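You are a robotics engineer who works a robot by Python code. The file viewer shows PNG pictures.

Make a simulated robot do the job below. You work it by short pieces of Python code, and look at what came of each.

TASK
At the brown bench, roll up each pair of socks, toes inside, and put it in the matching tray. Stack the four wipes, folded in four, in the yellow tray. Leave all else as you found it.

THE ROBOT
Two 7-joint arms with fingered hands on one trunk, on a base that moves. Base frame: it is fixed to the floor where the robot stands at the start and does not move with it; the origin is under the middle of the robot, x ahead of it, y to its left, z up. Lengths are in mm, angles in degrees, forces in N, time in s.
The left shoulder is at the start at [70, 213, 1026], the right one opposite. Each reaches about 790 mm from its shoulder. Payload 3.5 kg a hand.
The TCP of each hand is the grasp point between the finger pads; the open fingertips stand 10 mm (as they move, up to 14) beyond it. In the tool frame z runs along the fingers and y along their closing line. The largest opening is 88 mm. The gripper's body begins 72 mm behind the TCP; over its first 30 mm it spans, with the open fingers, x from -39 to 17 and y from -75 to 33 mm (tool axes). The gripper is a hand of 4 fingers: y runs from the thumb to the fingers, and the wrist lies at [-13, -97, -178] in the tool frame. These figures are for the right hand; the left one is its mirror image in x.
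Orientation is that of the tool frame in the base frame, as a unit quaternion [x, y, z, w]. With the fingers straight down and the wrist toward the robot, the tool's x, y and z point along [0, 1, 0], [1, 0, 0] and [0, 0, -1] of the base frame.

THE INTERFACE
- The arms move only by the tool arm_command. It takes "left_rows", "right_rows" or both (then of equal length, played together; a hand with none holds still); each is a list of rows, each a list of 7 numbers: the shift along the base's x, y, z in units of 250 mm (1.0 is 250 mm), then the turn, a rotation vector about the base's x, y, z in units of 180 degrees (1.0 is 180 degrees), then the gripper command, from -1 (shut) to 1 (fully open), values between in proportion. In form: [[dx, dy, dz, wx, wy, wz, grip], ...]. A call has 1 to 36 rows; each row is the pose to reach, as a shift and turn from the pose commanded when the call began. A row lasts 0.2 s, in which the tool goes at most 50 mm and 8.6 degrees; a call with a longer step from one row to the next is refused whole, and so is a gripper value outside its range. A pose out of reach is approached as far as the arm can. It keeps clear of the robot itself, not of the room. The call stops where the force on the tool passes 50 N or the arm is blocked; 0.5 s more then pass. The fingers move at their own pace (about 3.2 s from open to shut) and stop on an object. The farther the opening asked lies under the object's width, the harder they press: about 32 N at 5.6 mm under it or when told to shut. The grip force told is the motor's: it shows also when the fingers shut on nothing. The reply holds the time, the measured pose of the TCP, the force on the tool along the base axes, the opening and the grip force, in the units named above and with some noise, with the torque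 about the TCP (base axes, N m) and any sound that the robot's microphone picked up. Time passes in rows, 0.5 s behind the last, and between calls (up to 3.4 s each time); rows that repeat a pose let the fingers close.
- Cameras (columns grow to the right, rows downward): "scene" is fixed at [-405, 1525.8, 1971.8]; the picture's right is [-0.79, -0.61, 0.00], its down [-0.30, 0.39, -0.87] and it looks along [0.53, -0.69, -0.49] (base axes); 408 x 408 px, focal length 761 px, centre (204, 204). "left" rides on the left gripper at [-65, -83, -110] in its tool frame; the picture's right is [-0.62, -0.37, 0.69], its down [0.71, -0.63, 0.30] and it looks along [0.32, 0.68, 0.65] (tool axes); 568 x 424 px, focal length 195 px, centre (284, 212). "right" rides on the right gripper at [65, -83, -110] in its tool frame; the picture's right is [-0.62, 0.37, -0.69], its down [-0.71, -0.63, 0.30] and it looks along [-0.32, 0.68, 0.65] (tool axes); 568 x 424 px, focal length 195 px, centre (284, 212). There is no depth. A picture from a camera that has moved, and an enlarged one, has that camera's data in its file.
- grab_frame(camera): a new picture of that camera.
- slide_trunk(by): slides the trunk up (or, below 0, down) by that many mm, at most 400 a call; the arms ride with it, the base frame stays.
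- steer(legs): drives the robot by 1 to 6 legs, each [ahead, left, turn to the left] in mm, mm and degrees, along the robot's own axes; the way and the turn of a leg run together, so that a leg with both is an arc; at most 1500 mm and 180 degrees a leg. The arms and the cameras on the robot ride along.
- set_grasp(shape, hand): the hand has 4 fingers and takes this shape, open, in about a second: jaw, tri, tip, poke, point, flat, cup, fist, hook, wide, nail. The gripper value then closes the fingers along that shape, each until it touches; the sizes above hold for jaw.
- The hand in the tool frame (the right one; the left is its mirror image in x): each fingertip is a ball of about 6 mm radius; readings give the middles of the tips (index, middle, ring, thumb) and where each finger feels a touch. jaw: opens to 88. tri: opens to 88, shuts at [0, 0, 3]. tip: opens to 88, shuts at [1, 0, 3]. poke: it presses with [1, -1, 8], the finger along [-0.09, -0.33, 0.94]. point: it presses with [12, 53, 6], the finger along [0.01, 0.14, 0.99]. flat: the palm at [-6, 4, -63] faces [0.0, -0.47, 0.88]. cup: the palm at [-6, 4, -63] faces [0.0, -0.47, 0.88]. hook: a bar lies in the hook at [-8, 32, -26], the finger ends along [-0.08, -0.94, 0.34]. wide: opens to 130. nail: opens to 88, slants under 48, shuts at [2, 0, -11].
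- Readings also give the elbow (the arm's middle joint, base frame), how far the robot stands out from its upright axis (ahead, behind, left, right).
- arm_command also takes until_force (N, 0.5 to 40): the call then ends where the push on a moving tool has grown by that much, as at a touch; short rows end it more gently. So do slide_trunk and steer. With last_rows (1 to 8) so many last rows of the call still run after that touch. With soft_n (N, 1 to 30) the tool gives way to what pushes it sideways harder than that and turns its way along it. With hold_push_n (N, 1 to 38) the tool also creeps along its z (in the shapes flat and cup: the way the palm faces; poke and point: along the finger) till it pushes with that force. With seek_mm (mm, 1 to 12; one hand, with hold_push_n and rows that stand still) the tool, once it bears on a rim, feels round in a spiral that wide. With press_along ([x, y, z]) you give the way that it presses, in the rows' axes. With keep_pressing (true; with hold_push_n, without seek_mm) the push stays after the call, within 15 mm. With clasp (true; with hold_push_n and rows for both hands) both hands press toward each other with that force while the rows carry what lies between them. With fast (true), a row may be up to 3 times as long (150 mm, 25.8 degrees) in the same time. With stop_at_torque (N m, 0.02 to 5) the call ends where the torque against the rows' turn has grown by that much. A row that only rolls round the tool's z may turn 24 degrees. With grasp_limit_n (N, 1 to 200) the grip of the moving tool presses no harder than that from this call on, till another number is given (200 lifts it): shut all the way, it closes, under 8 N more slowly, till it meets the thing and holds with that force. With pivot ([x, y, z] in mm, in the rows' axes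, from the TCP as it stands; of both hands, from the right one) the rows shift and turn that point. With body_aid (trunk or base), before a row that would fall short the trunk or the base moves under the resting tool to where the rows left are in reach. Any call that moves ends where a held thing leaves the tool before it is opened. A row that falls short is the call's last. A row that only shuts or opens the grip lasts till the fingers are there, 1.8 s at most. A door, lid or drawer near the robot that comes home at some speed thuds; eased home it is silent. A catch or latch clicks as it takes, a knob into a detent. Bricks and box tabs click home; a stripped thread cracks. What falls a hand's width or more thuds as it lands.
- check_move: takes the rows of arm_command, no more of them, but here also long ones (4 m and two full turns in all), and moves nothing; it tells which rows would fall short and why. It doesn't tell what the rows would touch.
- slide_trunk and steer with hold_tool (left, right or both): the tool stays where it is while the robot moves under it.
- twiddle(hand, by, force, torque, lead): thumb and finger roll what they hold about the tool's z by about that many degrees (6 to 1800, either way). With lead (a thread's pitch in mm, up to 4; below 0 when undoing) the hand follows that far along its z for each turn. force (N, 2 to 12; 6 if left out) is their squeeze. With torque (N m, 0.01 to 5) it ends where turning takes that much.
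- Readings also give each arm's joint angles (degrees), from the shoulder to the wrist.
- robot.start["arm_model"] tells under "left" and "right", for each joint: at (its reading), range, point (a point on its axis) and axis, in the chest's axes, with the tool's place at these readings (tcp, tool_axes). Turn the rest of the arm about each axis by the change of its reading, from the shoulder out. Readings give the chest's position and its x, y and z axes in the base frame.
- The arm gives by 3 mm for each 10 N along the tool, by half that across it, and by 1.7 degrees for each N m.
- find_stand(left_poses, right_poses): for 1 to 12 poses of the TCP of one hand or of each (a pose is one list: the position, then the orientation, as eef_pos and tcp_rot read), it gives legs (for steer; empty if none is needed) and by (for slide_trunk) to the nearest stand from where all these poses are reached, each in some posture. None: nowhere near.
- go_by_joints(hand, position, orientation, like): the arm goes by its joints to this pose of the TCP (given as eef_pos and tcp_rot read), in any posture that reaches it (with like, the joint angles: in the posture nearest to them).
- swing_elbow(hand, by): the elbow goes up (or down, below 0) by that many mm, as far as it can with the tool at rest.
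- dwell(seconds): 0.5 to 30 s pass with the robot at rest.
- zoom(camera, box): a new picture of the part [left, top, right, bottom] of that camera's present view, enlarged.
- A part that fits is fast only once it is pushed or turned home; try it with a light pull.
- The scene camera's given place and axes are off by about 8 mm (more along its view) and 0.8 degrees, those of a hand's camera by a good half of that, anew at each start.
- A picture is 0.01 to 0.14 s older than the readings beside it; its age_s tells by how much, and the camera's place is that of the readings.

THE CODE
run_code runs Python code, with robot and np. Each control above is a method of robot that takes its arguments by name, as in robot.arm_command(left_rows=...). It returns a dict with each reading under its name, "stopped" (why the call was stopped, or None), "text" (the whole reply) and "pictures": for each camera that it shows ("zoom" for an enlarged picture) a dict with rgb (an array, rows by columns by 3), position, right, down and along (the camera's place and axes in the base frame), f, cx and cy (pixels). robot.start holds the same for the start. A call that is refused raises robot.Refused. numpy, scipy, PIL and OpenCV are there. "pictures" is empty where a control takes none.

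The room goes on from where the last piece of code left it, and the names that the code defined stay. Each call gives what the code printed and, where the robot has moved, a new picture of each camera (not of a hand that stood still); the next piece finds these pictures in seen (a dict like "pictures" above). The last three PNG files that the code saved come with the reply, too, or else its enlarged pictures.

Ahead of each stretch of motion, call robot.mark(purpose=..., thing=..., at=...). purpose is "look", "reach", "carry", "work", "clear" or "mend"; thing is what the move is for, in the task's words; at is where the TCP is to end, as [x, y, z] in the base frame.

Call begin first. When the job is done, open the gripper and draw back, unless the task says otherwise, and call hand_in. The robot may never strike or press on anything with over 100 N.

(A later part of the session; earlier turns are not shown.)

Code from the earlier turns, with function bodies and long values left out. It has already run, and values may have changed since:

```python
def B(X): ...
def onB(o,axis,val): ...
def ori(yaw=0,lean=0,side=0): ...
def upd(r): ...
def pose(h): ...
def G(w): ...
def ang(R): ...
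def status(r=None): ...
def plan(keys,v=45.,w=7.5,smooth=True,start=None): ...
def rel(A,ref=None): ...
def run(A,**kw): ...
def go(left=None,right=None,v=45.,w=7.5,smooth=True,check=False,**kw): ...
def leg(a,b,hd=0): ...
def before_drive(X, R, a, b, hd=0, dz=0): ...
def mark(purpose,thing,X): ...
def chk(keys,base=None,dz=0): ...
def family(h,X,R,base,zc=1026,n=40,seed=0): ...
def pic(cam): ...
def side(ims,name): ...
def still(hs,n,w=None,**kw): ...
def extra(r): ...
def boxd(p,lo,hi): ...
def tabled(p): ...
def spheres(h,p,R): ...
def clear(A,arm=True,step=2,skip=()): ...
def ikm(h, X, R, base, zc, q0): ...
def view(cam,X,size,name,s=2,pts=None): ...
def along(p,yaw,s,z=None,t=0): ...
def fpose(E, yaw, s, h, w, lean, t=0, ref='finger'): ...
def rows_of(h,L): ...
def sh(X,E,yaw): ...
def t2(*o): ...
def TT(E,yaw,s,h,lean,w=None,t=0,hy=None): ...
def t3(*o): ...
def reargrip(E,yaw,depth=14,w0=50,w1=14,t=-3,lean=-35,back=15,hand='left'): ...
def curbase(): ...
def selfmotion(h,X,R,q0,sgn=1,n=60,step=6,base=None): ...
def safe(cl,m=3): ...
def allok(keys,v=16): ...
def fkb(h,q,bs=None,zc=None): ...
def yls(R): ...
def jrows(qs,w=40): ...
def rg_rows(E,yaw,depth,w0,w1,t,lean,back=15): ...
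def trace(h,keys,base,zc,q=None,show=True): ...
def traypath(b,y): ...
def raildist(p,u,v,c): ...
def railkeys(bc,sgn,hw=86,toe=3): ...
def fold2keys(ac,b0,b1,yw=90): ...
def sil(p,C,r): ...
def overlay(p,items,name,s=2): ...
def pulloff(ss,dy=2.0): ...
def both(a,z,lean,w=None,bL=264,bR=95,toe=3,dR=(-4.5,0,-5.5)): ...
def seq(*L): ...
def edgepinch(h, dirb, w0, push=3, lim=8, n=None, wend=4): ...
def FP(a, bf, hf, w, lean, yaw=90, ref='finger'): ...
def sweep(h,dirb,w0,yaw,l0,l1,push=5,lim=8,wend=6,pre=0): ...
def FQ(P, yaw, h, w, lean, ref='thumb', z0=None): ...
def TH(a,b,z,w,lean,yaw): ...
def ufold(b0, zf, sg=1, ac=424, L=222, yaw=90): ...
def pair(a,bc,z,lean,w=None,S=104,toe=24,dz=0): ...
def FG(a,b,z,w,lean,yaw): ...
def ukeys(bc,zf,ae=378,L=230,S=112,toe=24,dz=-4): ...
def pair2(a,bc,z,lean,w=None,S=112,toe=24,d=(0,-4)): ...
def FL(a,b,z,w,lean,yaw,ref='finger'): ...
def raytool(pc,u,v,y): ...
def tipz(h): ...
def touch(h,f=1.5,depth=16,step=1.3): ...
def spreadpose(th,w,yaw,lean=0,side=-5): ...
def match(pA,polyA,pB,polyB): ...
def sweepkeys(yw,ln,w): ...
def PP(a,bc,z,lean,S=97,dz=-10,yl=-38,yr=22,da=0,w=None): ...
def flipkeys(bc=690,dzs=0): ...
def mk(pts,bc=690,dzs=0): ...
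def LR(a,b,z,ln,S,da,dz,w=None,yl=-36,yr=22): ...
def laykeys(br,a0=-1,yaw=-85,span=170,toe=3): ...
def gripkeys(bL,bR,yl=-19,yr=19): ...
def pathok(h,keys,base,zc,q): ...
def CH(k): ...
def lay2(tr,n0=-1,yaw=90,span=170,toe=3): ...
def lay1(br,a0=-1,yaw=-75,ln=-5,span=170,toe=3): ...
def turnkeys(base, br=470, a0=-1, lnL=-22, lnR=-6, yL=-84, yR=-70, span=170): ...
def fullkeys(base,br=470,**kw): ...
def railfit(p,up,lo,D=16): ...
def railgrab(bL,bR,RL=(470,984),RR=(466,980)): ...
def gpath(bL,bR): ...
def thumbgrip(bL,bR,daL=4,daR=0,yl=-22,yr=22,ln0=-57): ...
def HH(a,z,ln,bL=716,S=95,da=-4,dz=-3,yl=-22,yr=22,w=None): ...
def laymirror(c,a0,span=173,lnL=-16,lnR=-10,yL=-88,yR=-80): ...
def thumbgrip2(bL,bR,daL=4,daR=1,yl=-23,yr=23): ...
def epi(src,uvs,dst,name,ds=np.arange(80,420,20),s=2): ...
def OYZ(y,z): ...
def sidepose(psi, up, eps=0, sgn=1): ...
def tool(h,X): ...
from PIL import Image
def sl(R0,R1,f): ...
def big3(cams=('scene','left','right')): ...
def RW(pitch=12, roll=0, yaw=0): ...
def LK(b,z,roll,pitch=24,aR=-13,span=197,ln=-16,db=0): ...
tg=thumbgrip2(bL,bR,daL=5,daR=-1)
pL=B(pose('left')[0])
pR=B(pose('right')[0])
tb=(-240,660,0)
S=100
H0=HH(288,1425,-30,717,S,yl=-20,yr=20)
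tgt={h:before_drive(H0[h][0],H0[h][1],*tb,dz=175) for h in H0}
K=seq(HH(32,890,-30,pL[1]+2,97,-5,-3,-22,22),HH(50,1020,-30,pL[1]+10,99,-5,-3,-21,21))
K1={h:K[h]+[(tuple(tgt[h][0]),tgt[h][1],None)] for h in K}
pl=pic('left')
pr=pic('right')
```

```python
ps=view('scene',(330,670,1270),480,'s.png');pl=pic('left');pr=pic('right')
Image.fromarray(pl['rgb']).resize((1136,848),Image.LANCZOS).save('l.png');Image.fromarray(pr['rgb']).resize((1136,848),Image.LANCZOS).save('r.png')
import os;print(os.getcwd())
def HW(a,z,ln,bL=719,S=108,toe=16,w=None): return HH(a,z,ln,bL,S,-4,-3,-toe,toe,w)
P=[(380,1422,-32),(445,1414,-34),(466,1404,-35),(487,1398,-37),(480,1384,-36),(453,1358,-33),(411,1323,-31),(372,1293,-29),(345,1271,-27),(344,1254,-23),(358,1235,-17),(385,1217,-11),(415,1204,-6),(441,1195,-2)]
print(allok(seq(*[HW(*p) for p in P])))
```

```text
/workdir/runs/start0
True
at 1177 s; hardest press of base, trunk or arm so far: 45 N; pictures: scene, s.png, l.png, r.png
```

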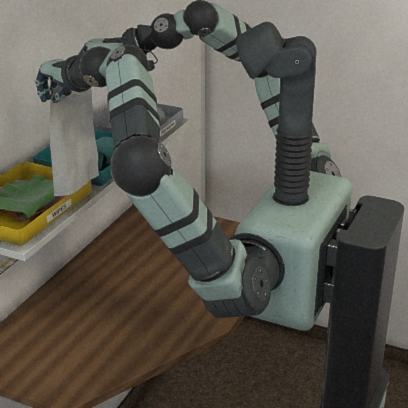

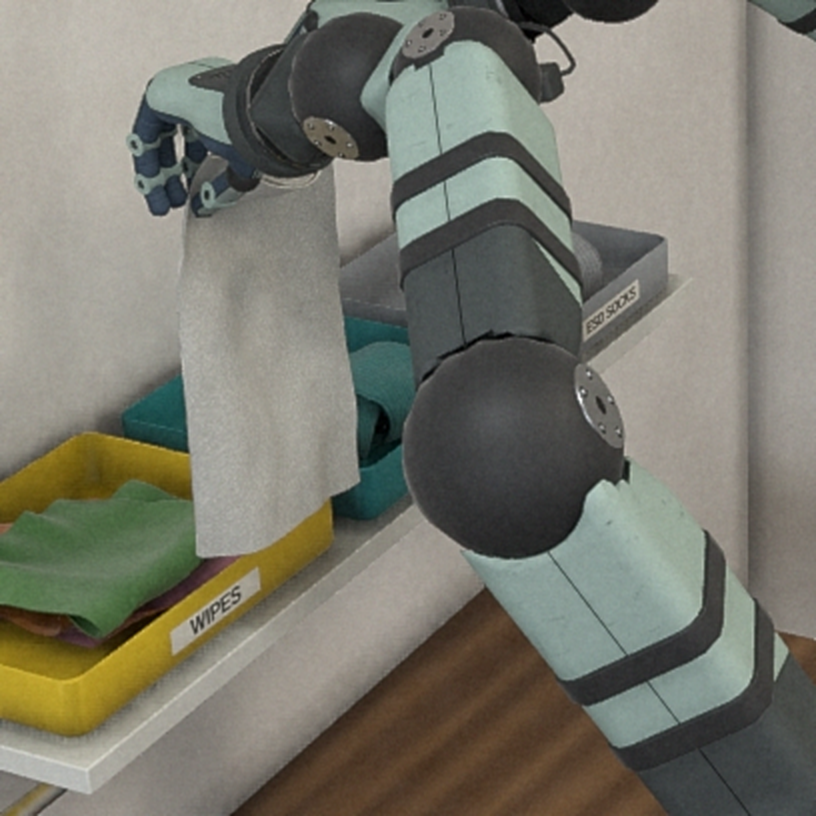

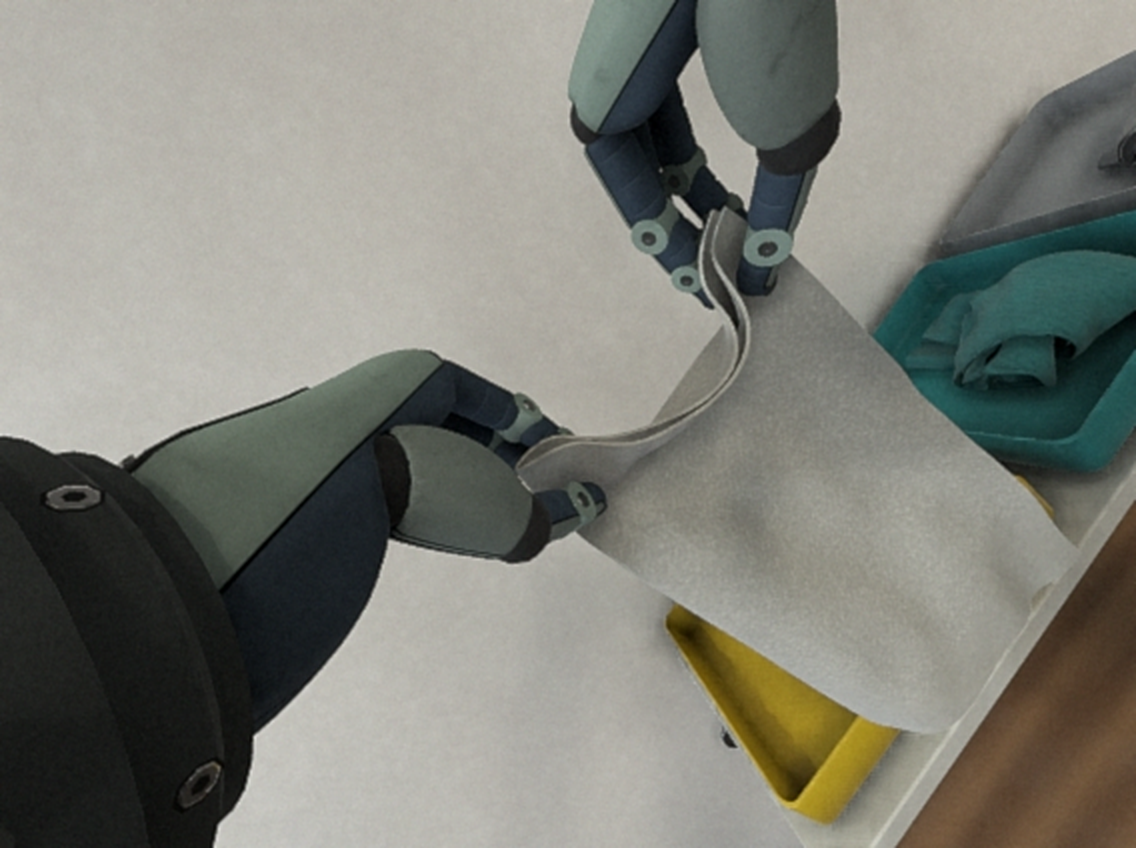

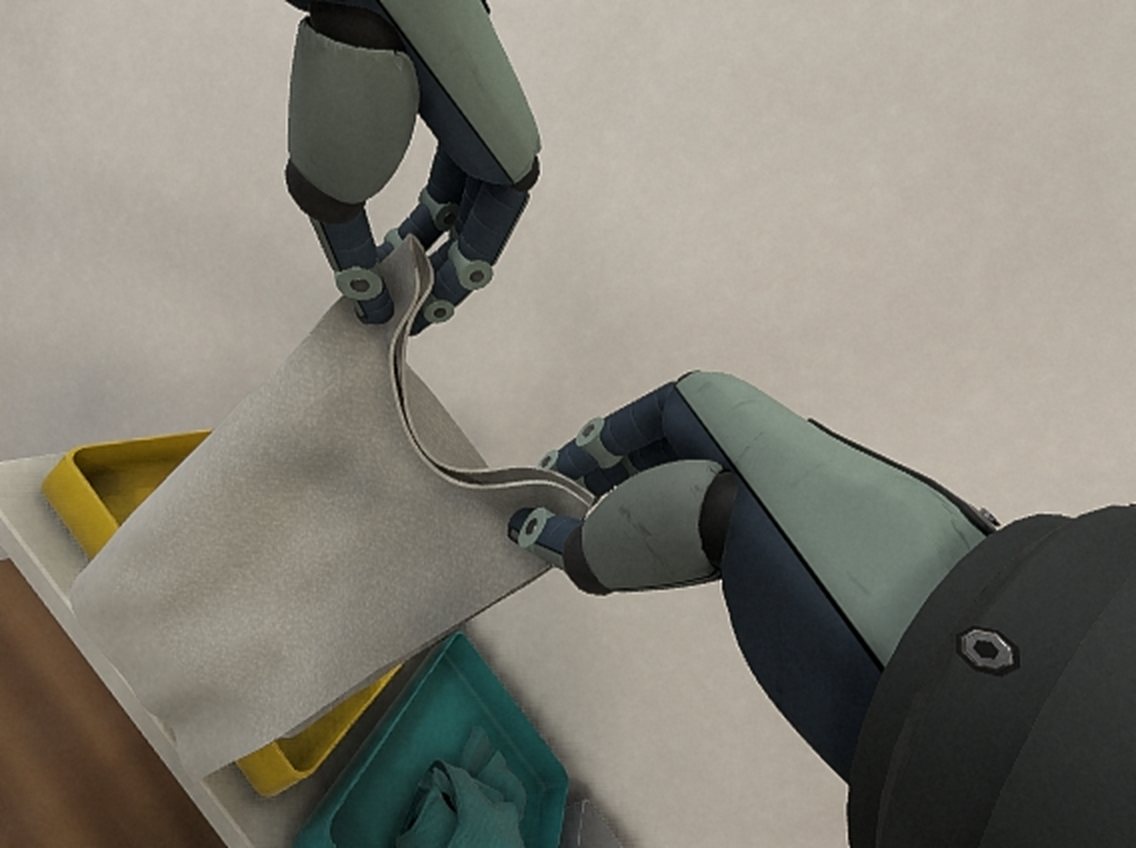

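View /workdir/runs/start0/s0.png

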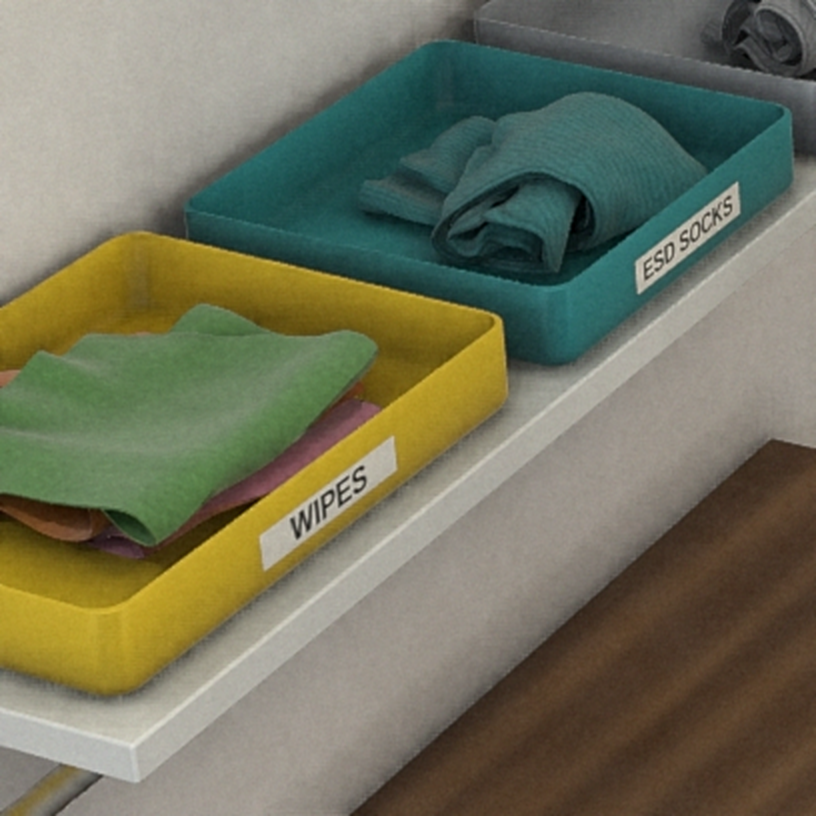

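```python
print(t3((ps,360,483),(pl,1078,548)),t3((ps,360,483),(pr,195,778)),t3((pl,1078,548),(pr,195,778)))
print(onB((ps,197/2,556/2),1,735),onB((ps,240/2,556/2),1,715))
print(t3((ps,197,556),(pl,860,715)))
```

```text
(array([ 276.4,  600.4, 1200.1]), [1.5, 1.5]) (array([ 273.2,  609.1, 1205.4]), [0.8, 0.8]) (array([ 259.8,  612.6, 1234.9]), [0.8, 0.8])
[ 303.3  735.  1210.4] [ 288.  715. 1204.]
(array([ 303. ,  734.4, 1209.8]), [0.7, 0.7])
at 1177 s; hardest press of base, trunk or arm so far: 45 N; pictures: none, as the robot has not moved
```

```python
K=seq(HW(380,1422,-32,S=104,toe=18),HW(445,1414,-34,S=107,toe=17),HW(468,1406,-35))
if allok(K):
    mark('carry','white wipe',K['left'][-1][0])
    go(**K,v=[22,16,8]);still(['left','right'],3);status()
ps=view('scene',(440,670,1260),420,'s.png');pl=pic('left');pr=pic('right')
Image.fromarray(pl['rgb']).resize((1136,848),Image.LANCZOS).save('l.png');Image.fromarray(pr['rgb']).resize((1136,848),Image.LANCZOS).save('r.png')
```

```text
left [ 466.8  717.8 1407.4] yaw/lean/side [-15.8 -35.2  -0. ] w 4.9 gf 8.0 F [-0.1, -2.1, -1.1] q [137, 5, 58, 42, 38, -16, -46] elbow [  38.1  876.8 1412. ]
right [ 463.5  610.2 1402.1] yaw/lean/side [ 15.9 -35.1   0.2] w 1.1 gf 8.4 F [-0.1, 3.9, 0.8] q [132, 6, 78, 39, 49, -6, -61] elbow [  49.7  443.4 1397.9]
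t 1181.5 base [-246.7  664.3] 0.0 chest z 1205.3 stopped None
at 1183 s; hardest press of base, trunk or arm so far: 45 N; pictures: scene, right, left, s.png, l.png, r.png
```

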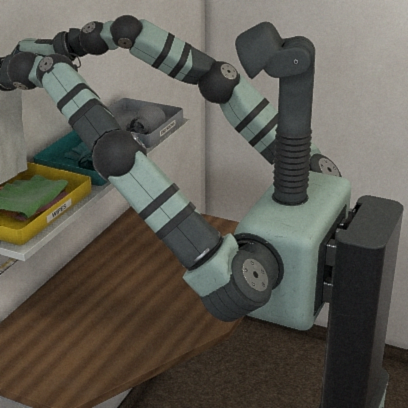

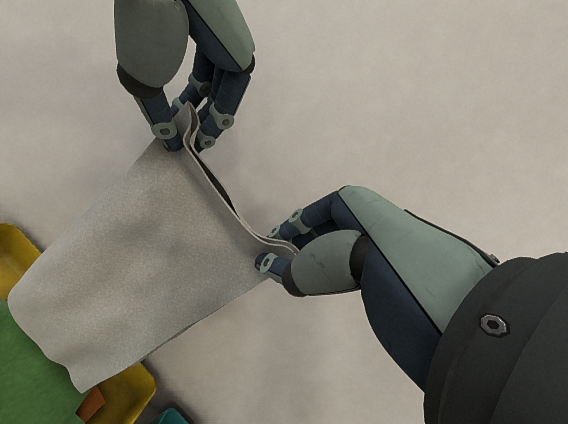

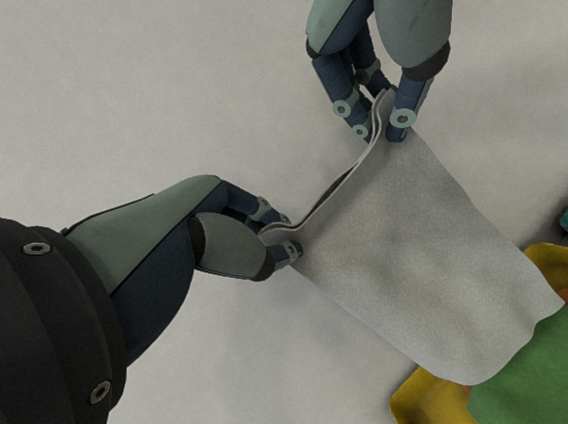

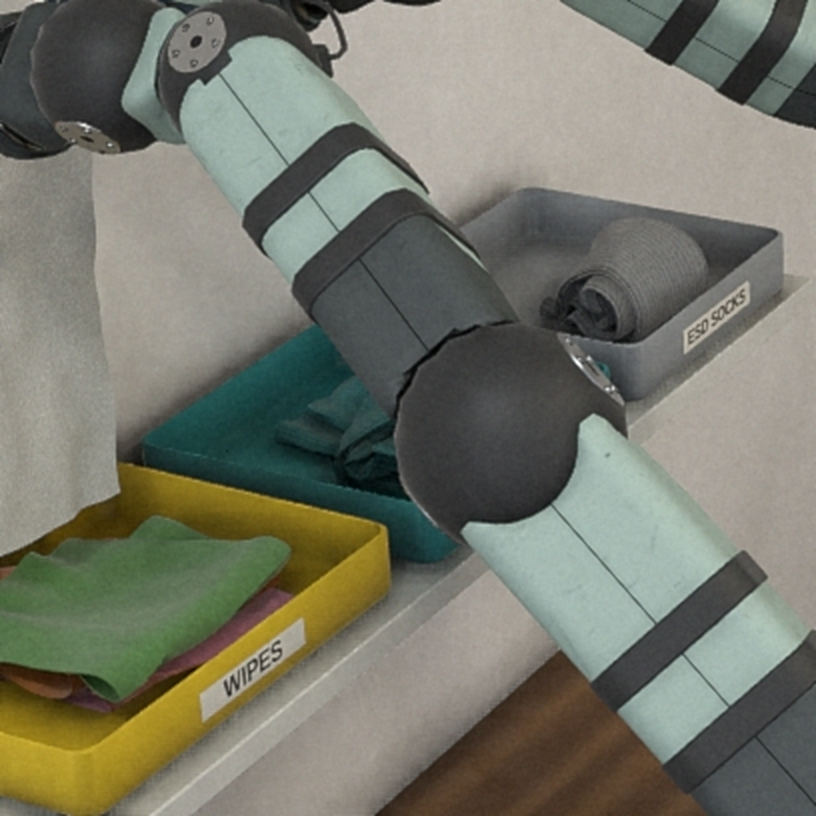

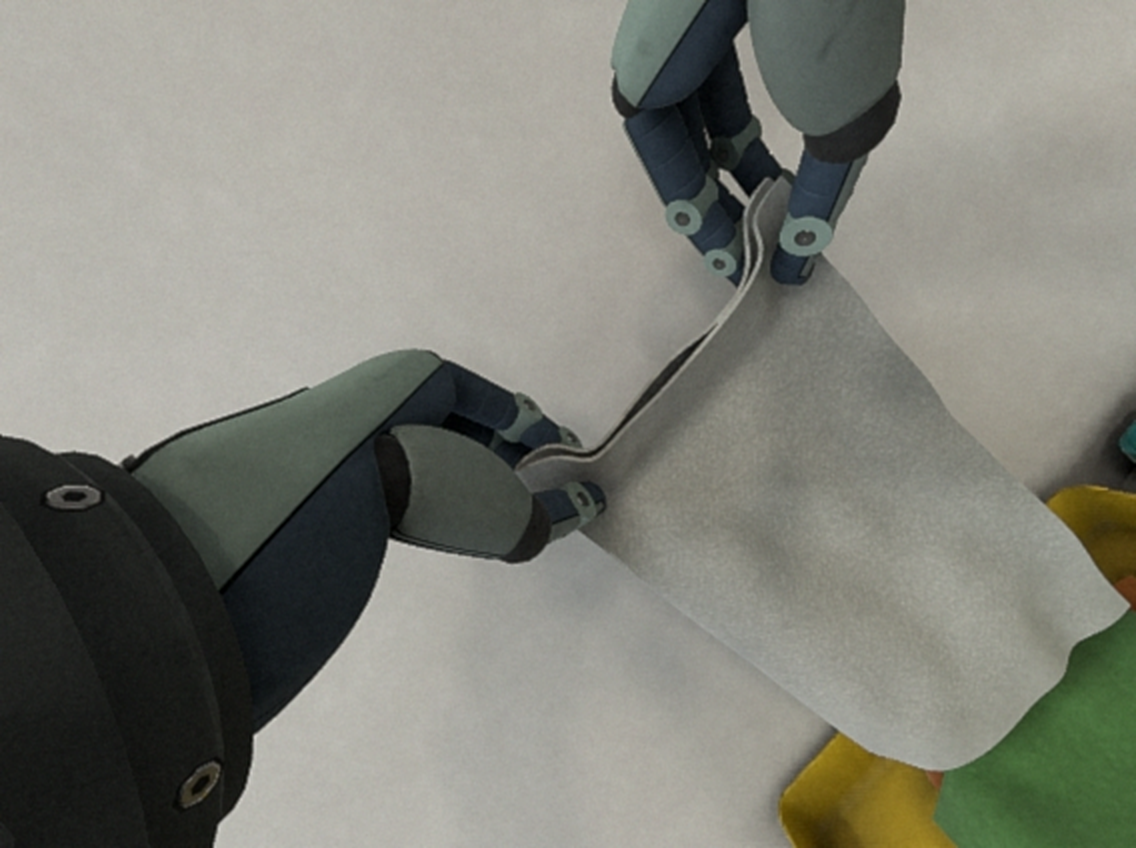

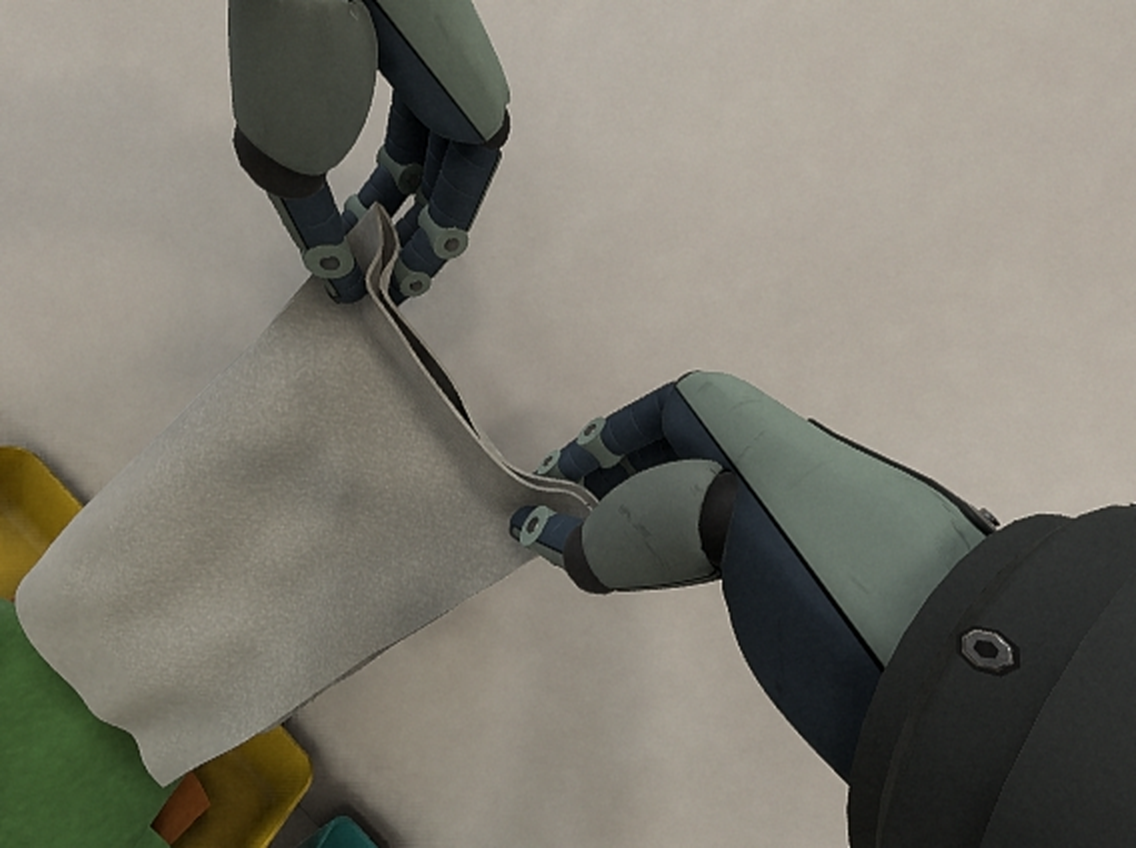

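```python
print('hem',t3((ps,119,492),(pl,1130,605)),t3((ps,119,492),(pr,165,786)))
print('kink',t3((ps,78,513),(pl,1072,650)),t3((ps,78,513),(pr,132,735)))
for uv in[(865,750),(935,770),(990,745),(1045,692)]: print(uv,onB((pl,uv[0]/2,uv[1]/2),2,1186))
for uv in[(942,772),(935,820),(1135,607)]: print('green',uv,onB((pl,uv[0]/2,uv[1]/2),2,1168))
for uv in[(152,825),(175,785),(0,603)]: print('green r',uv,onB((pr,uv[0]/2,uv[1]/2),2,1165))
```

```text
hem (array([ 464.9,  609.9, 1180.7]), [1.8, 1.8]) (array([ 464.6,  614.2, 1183.4]), [0.9, 0.9])
kink (array([ 469. ,  640.2, 1180.8]), [2.2, 2.2]) (array([ 469.7,  642.2, 1182.1]), [0.2, 0.2])
(865, 750) [ 495.3  741.5 1186. ]
(935, 770) [ 470.6  722.4 1186. ]
(990, 745) [ 463.   696.7 1186. ]
(1045, 692) [ 461.6  662.9 1186. ]
green (942, 772) [ 478.2  722.6 1168. ]
green (935, 820) [ 469.2  741.6 1168. ]
green (1135, 607) [ 468.1  605.2 1168. ]
green r (152, 825) [ 464.   604.2 1165. ]
green r (175, 785) [ 477.6  610.  1165. ]
green r (0, 603) [ 476.9  730.  1165. ]
at 1183 s; hardest press of base, trunk or arm so far: 45 N; pictures: none, as the robot has not moved
```

```python
def HW(a,z,ln,bL=716,S=106,toe=16,w=None): return HH(a,z,ln,bL,S,-4,-4,-toe,toe,w)
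K=seq(HW(481,1398,-36),HW(476,1385,-35),HW(452,1358,-33),HW(414,1321,-31),HW(379,1291,-29),HW(354,1269,-27))
if allok(K):
    mark('work','white wipe',K['left'][-1][0])
    go(**K,v=[6,7,12,15,15,12]);still(['left','right'],1);status()
ps=view('scene',(420,670,1200),330,'s.png');pl=pic('left');pr=pic('right')
Image.fromarray(pl['rgb']).resize((1136,848),Image.LANCZOS).save('l.png');Image.fromarray(pr['rgb']).resize((1136,848),Image.LANCZOS).save('r.png')
```

```text
left [ 355.1  716.4 1267.6] yaw/lean/side [-16.1 -26.8   0.2] w 4.9 gf 8.0 F [-0.1, -1.1, -0.6] q [141, 26, 65, 97, 48, 9, -30] elbow [   8.6  977.3 1413. ]
right [ 350.1  610.1 1266.1] yaw/lean/side [ 16.3 -27.1  -0.3] w 1.1 gf 7.8 F [-0.1, 2.8, 0.5] q [128, 28, 86, 96, 62, 17, -37] elbow [  40.7  331.6 1371.2]
t 1187.6 base [-246.7  664.3] 0.0 chest z 1204.3 stopped None
at 1188 s; hardest press of base, trunk or arm so far: 45 N; pictures: scene, right, left, s.png, l.png, r.png
```

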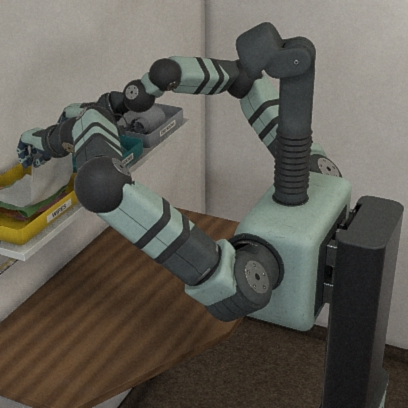

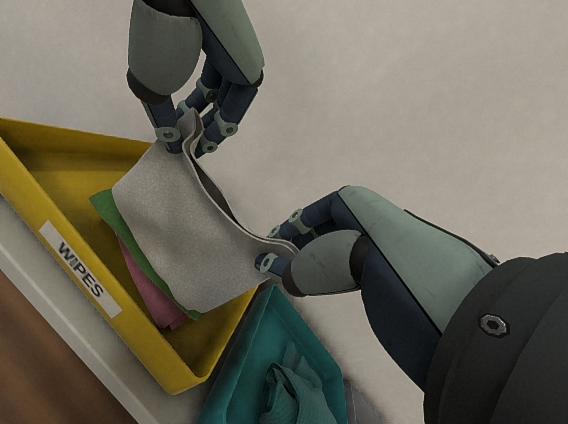

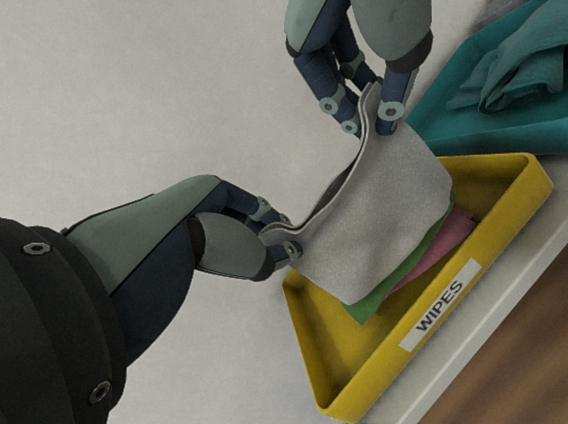

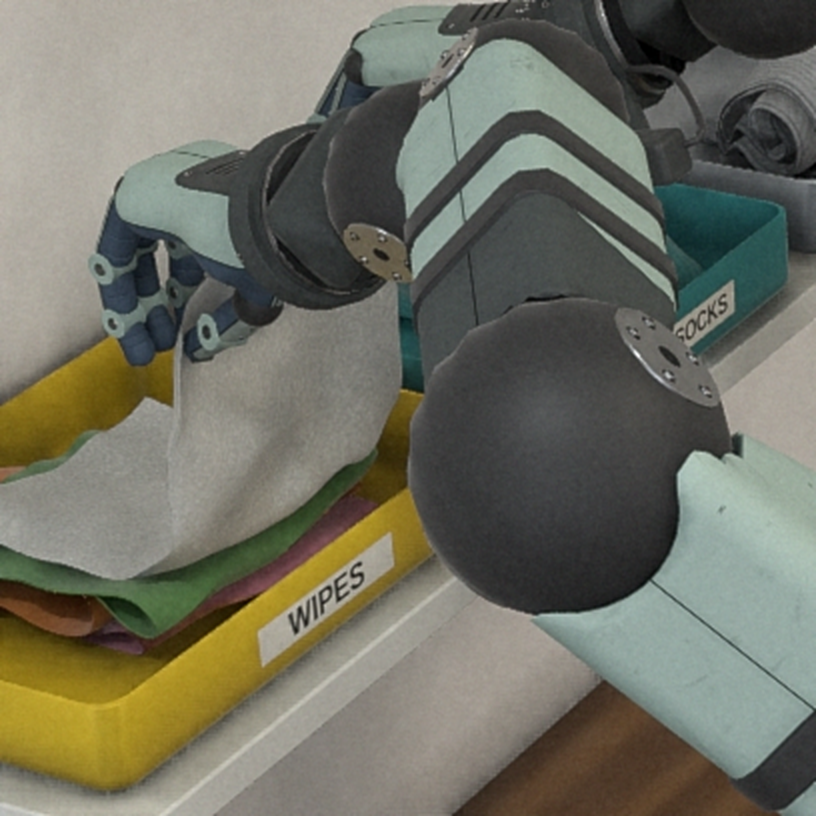

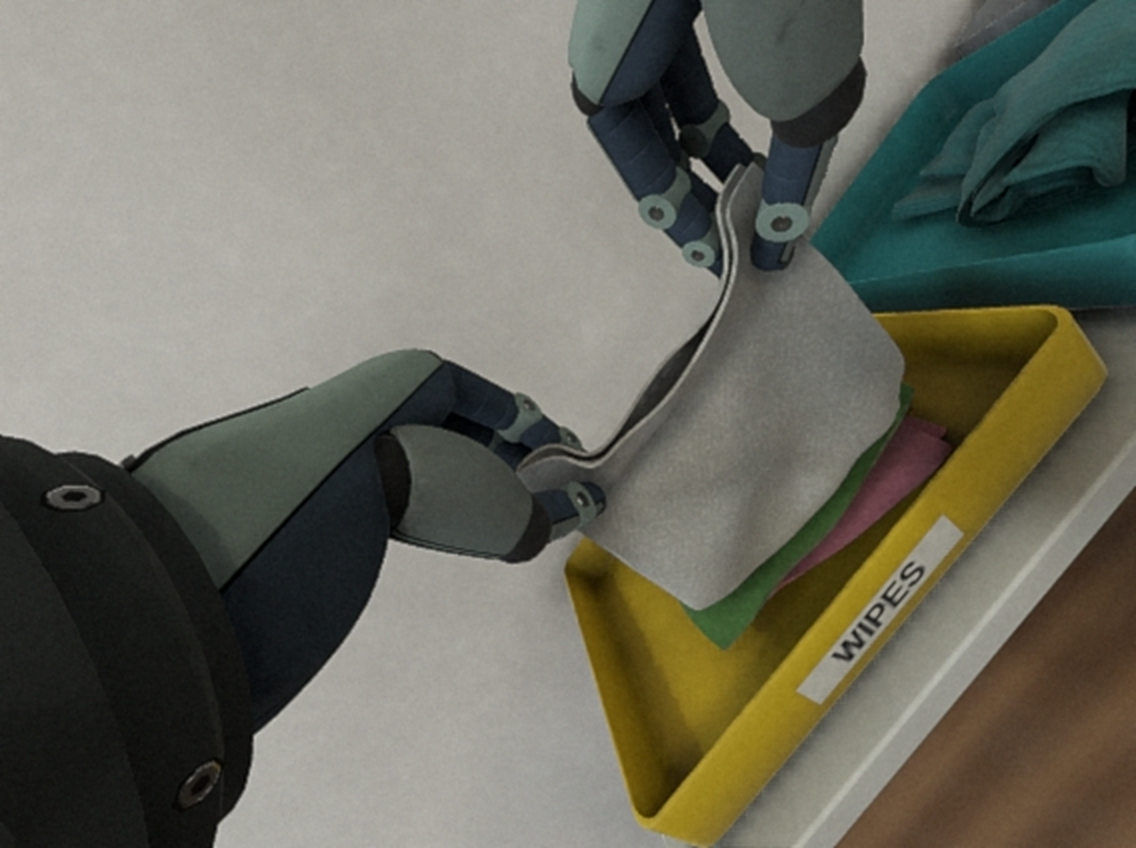

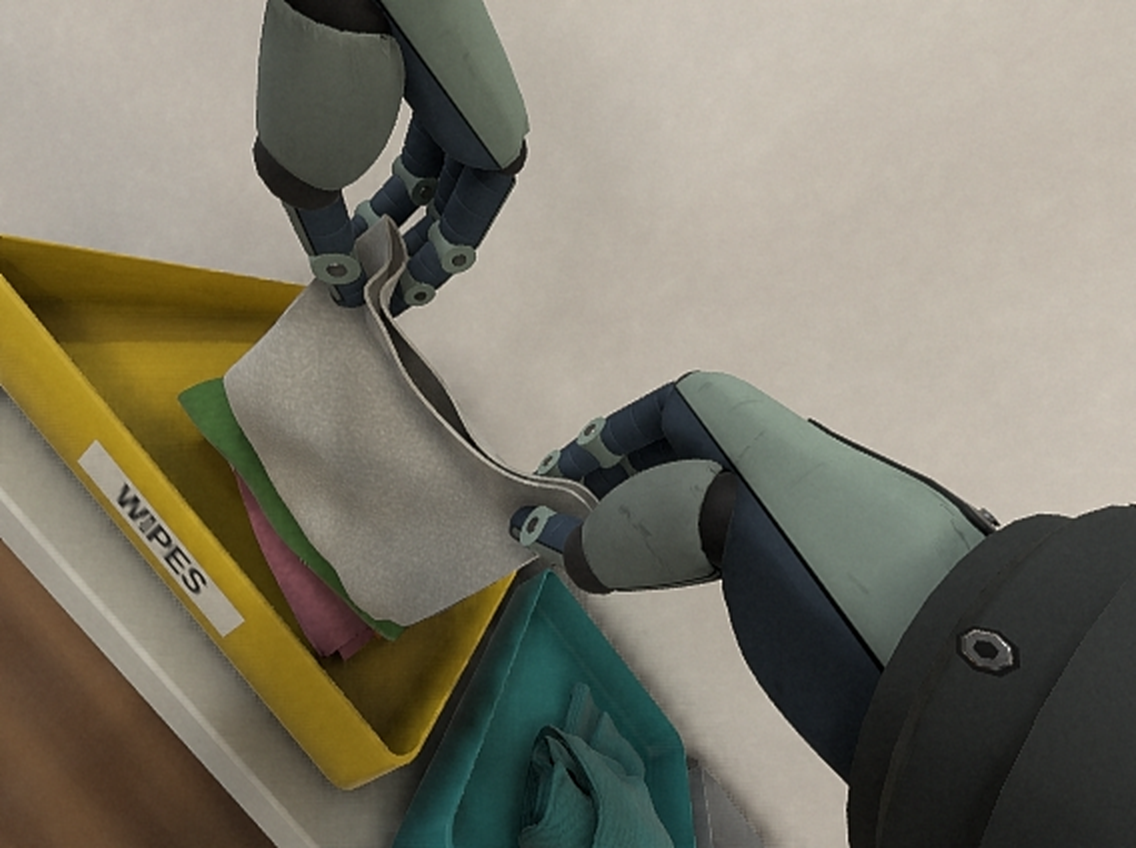

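```python
for uv in[(145,397),(120,425),(90,440),(60,468),(0,487),(0,545),(120,580)]:
    print(uv,[onB((ps,uv[0]/2,uv[1]/2),2,z).tolist() for z in(1172,1180)])
ps2=view('scene',(450,680,1180),200,'s.png')
```

```text
(145, 397) [[466.5, 618.3, 1172.0], [456.2, 630.7, 1180.0]]
(120, 425) [[460.5, 643.6, 1172.0], [450.2, 655.8, 1180.0]]
(90, 440) [[463.5, 659.8, 1172.0], [453.2, 671.8, 1180.0]]
(60, 468) [[459.5, 684.9, 1172.0], [449.2, 696.6, 1180.0]]
(0, 487) [[471.4, 708.3, 1172.0], [461.0, 719.8, 1180.0]]
(0, 545) [[440.7, 747.2, 1172.0], [430.6, 758.3, 1180.0]]
(120, 580) [[380.5, 750.2, 1172.0], [371.0, 761.3, 1180.0]]
at 1188 s; hardest press of base, trunk or arm so far: 45 N; pictures: s.png
```

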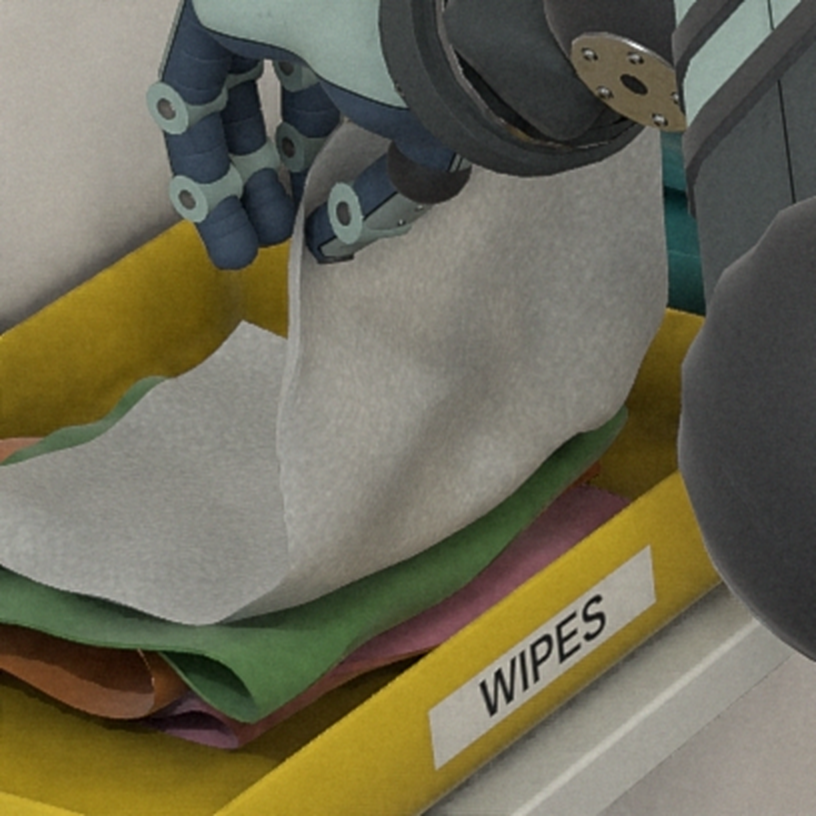

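```python
K=seq(HW(352,1253,-23),HW(364,1236,-17),HW(390,1219,-11),HW(419,1207,-6),HW(440,1200,-3))
if allok(K):
    mark('work','white wipe',(447,716,1196))
    go(**K,v=[9,11,13,12,8],w=3);still(['left','right'],1);status();print(tipz('left').round(),tipz('right').round())
ps=view('scene',(430,670,1190),240,'s.png');pl=pic('left');pr=pic('right')
Image.fromarray(pl['rgb']).resize((1136,848),Image.LANCZOS).save('l.png');Image.fromarray(pr['rgb']).resize((1136,848),Image.LANCZOS).save('r.png')
```

```text
left [ 439.1  715.9 1200.5] yaw/lean/side [-16.3  -3.   -0.3] w 4.9 gf 7.9 F [0.2, -2.7, -0.6] q [126, -1, 50, 42, 49, -32, -47] elbow [  75.6  847.6 1362.1]
right [ 436.1  610.3 1195.3] yaw/lean/side [15.8 -3.1 -0. ] w 1.1 gf 8.1 F [-0.3, 2.4, 0.4] q [120, -2, 68, 32, 64, -21, -62] elbow [  84.1  483.8 1343.9]
t 1192.3 base [-246.7  664.3] 0.0 chest z 1204.3 stopped None
[[ 445.  709. 1197.]
 [ 448.  723. 1198.]
 [ 448.  737. 1200.]
 [ 435.  716. 1199.]] [[ 441.  615. 1193.]
 [ 442.  601. 1194.]
 [ 441.  588. 1194.]
 [ 431.  608. 1193.]]
at 1192 s; hardest press of base, trunk or arm so far: 45 N; pictures: scene, right, left, s.png, l.png, r.png
```

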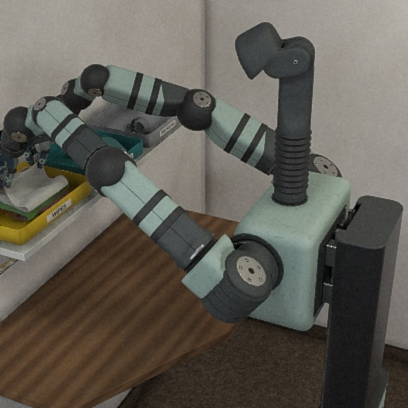

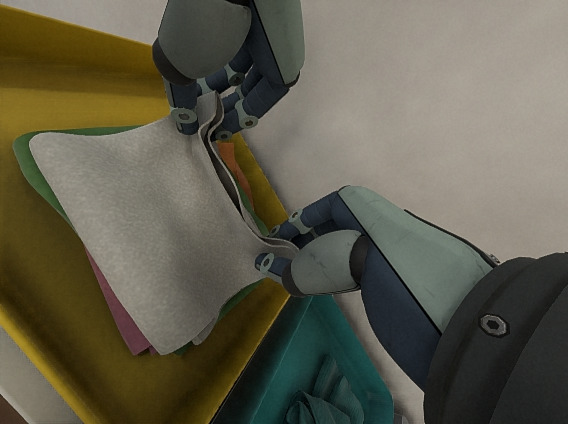

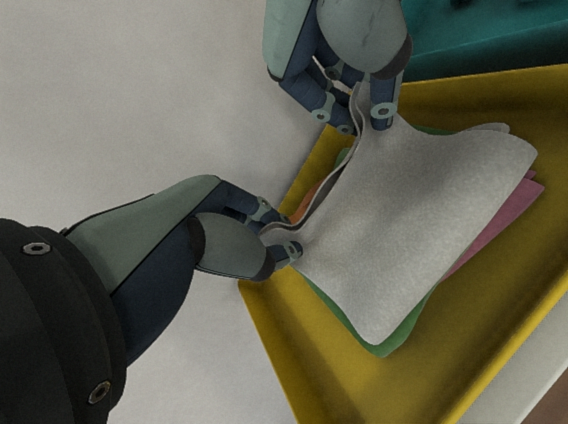

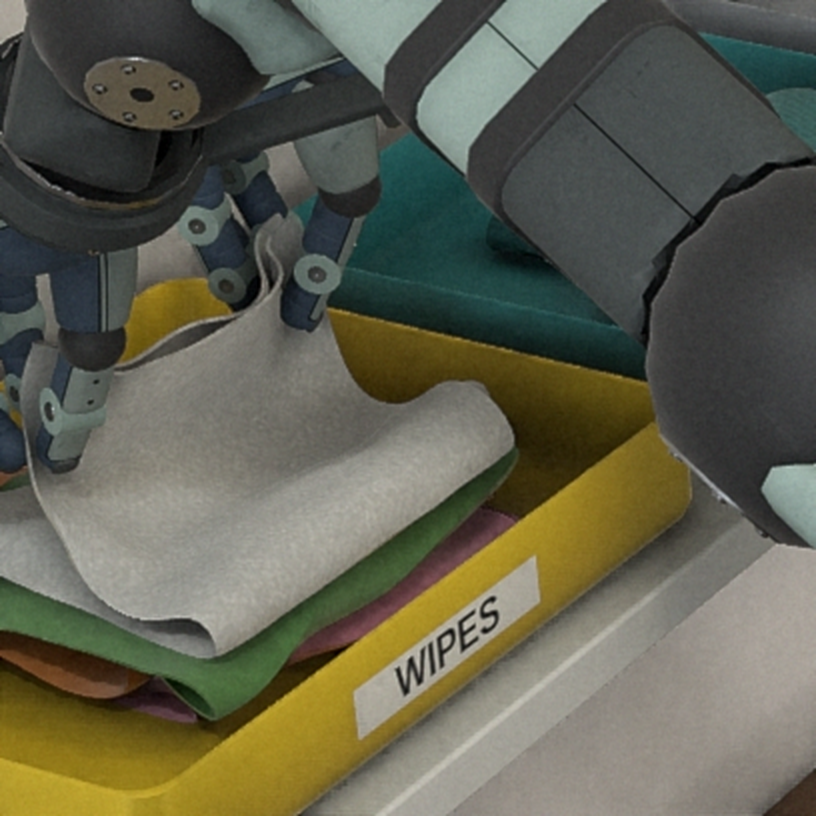

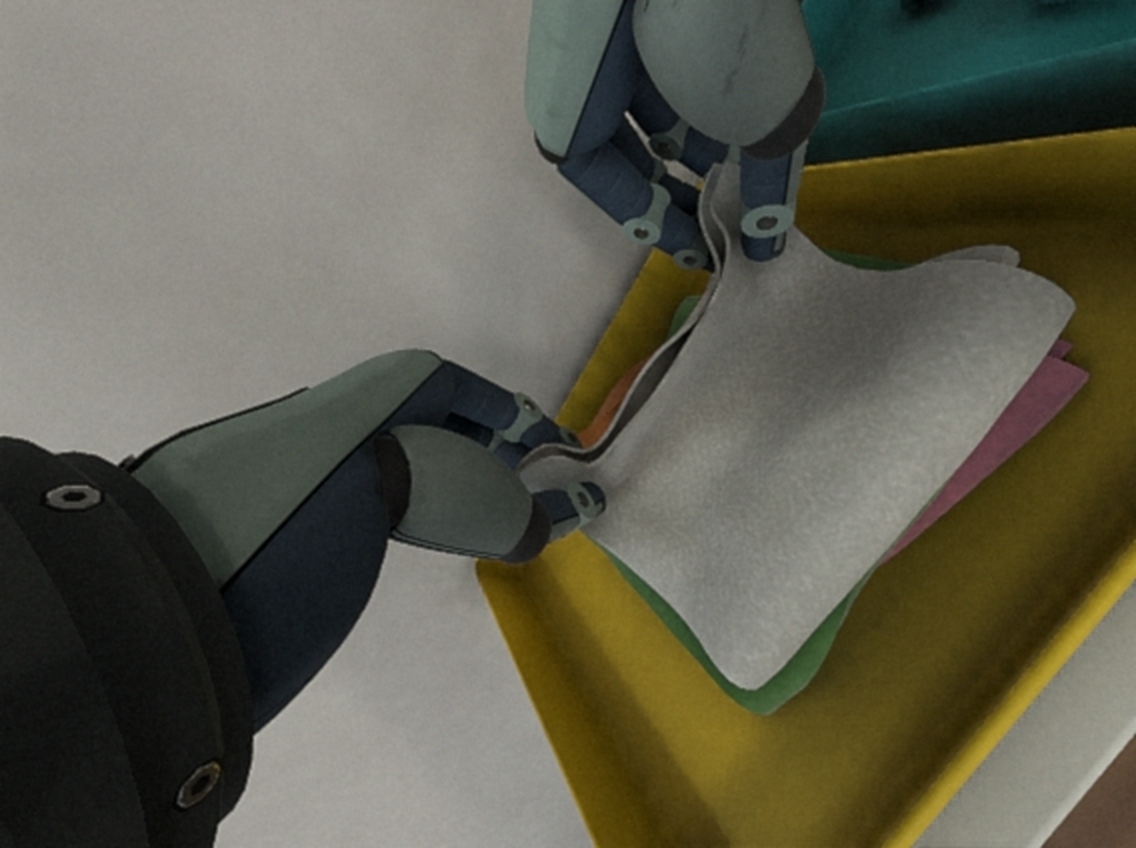

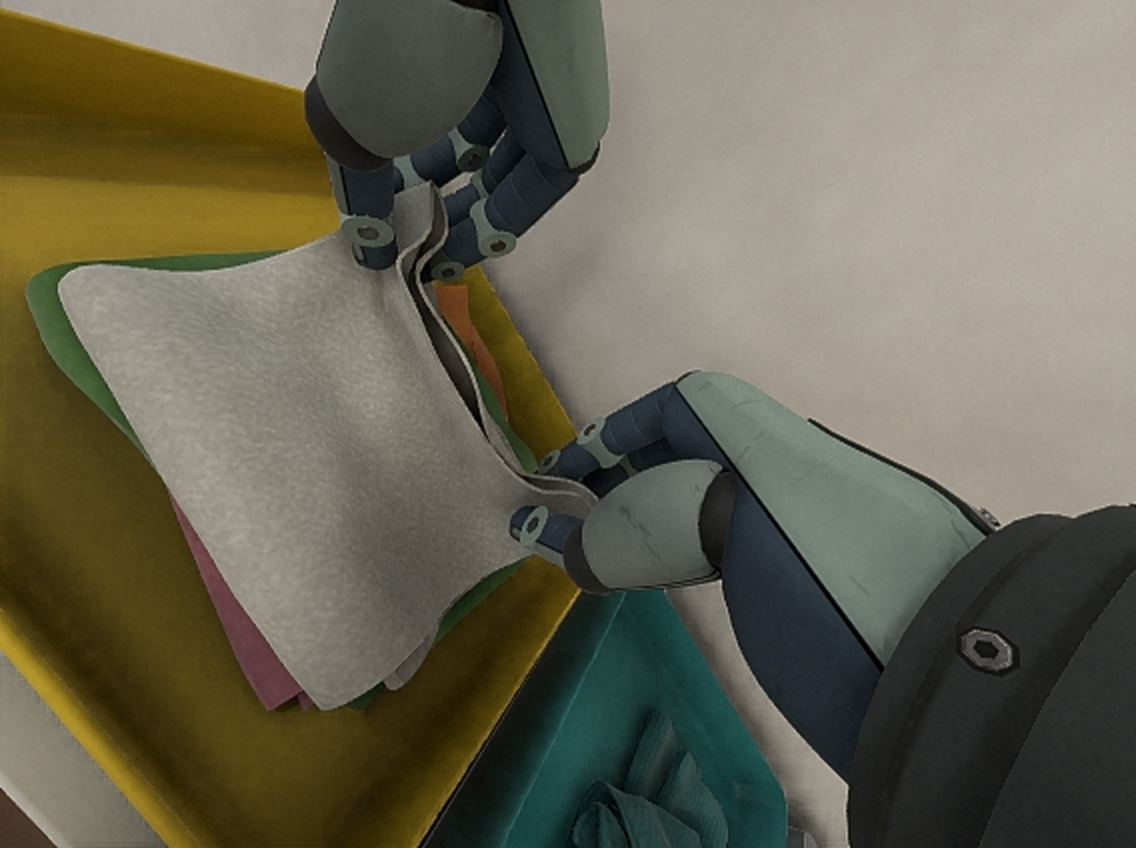

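```python
print('left fold',t3((ps,216,648),(pl,750,688)),t3((ps,216,648),(pr,60,287)))
print('right fold',t3((ps,513,432),(pl,1075,305)),t3((ps,513,432),(pr,325,710)))
print('left dip',onB((ps,130/2,620/2),1,736),'right dip',onB((ps,390/2,403/2),1,595))
for uv in[(0,495),(35,488),(0,575),(100,620)]: print(uv,onB((ps,uv[0]/2,uv[1]/2),2,1172))
print('flap tops',t3((ps,290,215),(pl,722,162)),t3((ps,35,345),(pr,433,182)))
```

```text
left fold (array([ 373.1,  737.7, 1158.1]), [0.6, 0.6]) (array([ 373. ,  736.9, 1157.5]), [1.3, 1.3])
right fold (array([ 361.9,  602.4, 1166.3]), [0.8, 0.8]) (array([ 360.9,  606.1, 1167.8]), [0.7, 0.7])
left dip [ 405.2  736.  1159.1] right dip [ 413.4  595.  1161.1]
(0, 495) [ 470.8  709.1 1172. ]
(35, 488) [ 464.1  701.3 1172. ]
(0, 575) [ 440.   748.2 1172. ]
(100, 620) [ 397.5  757.4 1172. ]
flap tops (array([ 441.7,  597.5, 1221.4]), [0.9, 0.9]) (array([ 441.1,  717. , 1229.8]), [1.9, 1.9])
at 1192 s; hardest press of base, trunk or arm so far: 45 N; pictures: none, as the robot has not moved
```

```python
K0={'left':[((455,716,1188),ori(-16,-2),None)],'right':[((448,611,1184),ori(16,-2),None)]}
K1={'left':[TH(450,717,1190,15,-6,-16),TH(462,717,1191,21,-13,-16),TH(477,717,1192,21,-20,-16),TH(470,720,1222,24,-20,-17)],
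    'right':[TH(443,609,1186,15,-6,16),TH(455,609,1187,21,-13,16),TH(471,609,1188,21,-20,16),TH(464,606,1218,24,-20,17)]}
KK={h:K0[h]+K1[h] for h in K0}
ok=allok(KK,v=5);print(ok,clear(plan(KK,v=5)))
if ok:
    go(**K0,v=5);status()
ps=view('scene',(430,670,1190),240,'s.png');pl=pic('left');pr=pic('right')
Image.fromarray(pl['rgb']).resize((1136,848),Image.LANCZOS).save('l.png');Image.fromarray(pr['rgb']).resize((1136,848),Image.LANCZOS).save('r.png')
```

```text
True {'left': {'wall': (17, 'knuckle', 11)}, 'right': {'wall': (23, 'knuckle', 11)}}
left [ 456.4  715.4 1187.8] yaw/lean/side [-15.9  -2.1   0.4] w 4.9 gf 7.9 F [0.0, -2.5, -0.6] q [121, -6, 43, 30, 46, -40, -47] elbow [  85.4  819.5 1338. ]
right [ 448.4  610.  1183.8] yaw/lean/side [16.1 -1.7  0.1] w 1.1 gf 8.2 F [-0.5, 2.7, 0.5] q [117, -9, 54, 19, 59, -36, -60] elbow [  86.9  517.9 1322. ]
t 1194.3 base [-246.7  664.3] 0.0 chest z 1205.2 stopped None
at 1194 s; hardest press of base, trunk or arm so far: 45 N; pictures: scene, right, left, s.png, l.png, r.png
```

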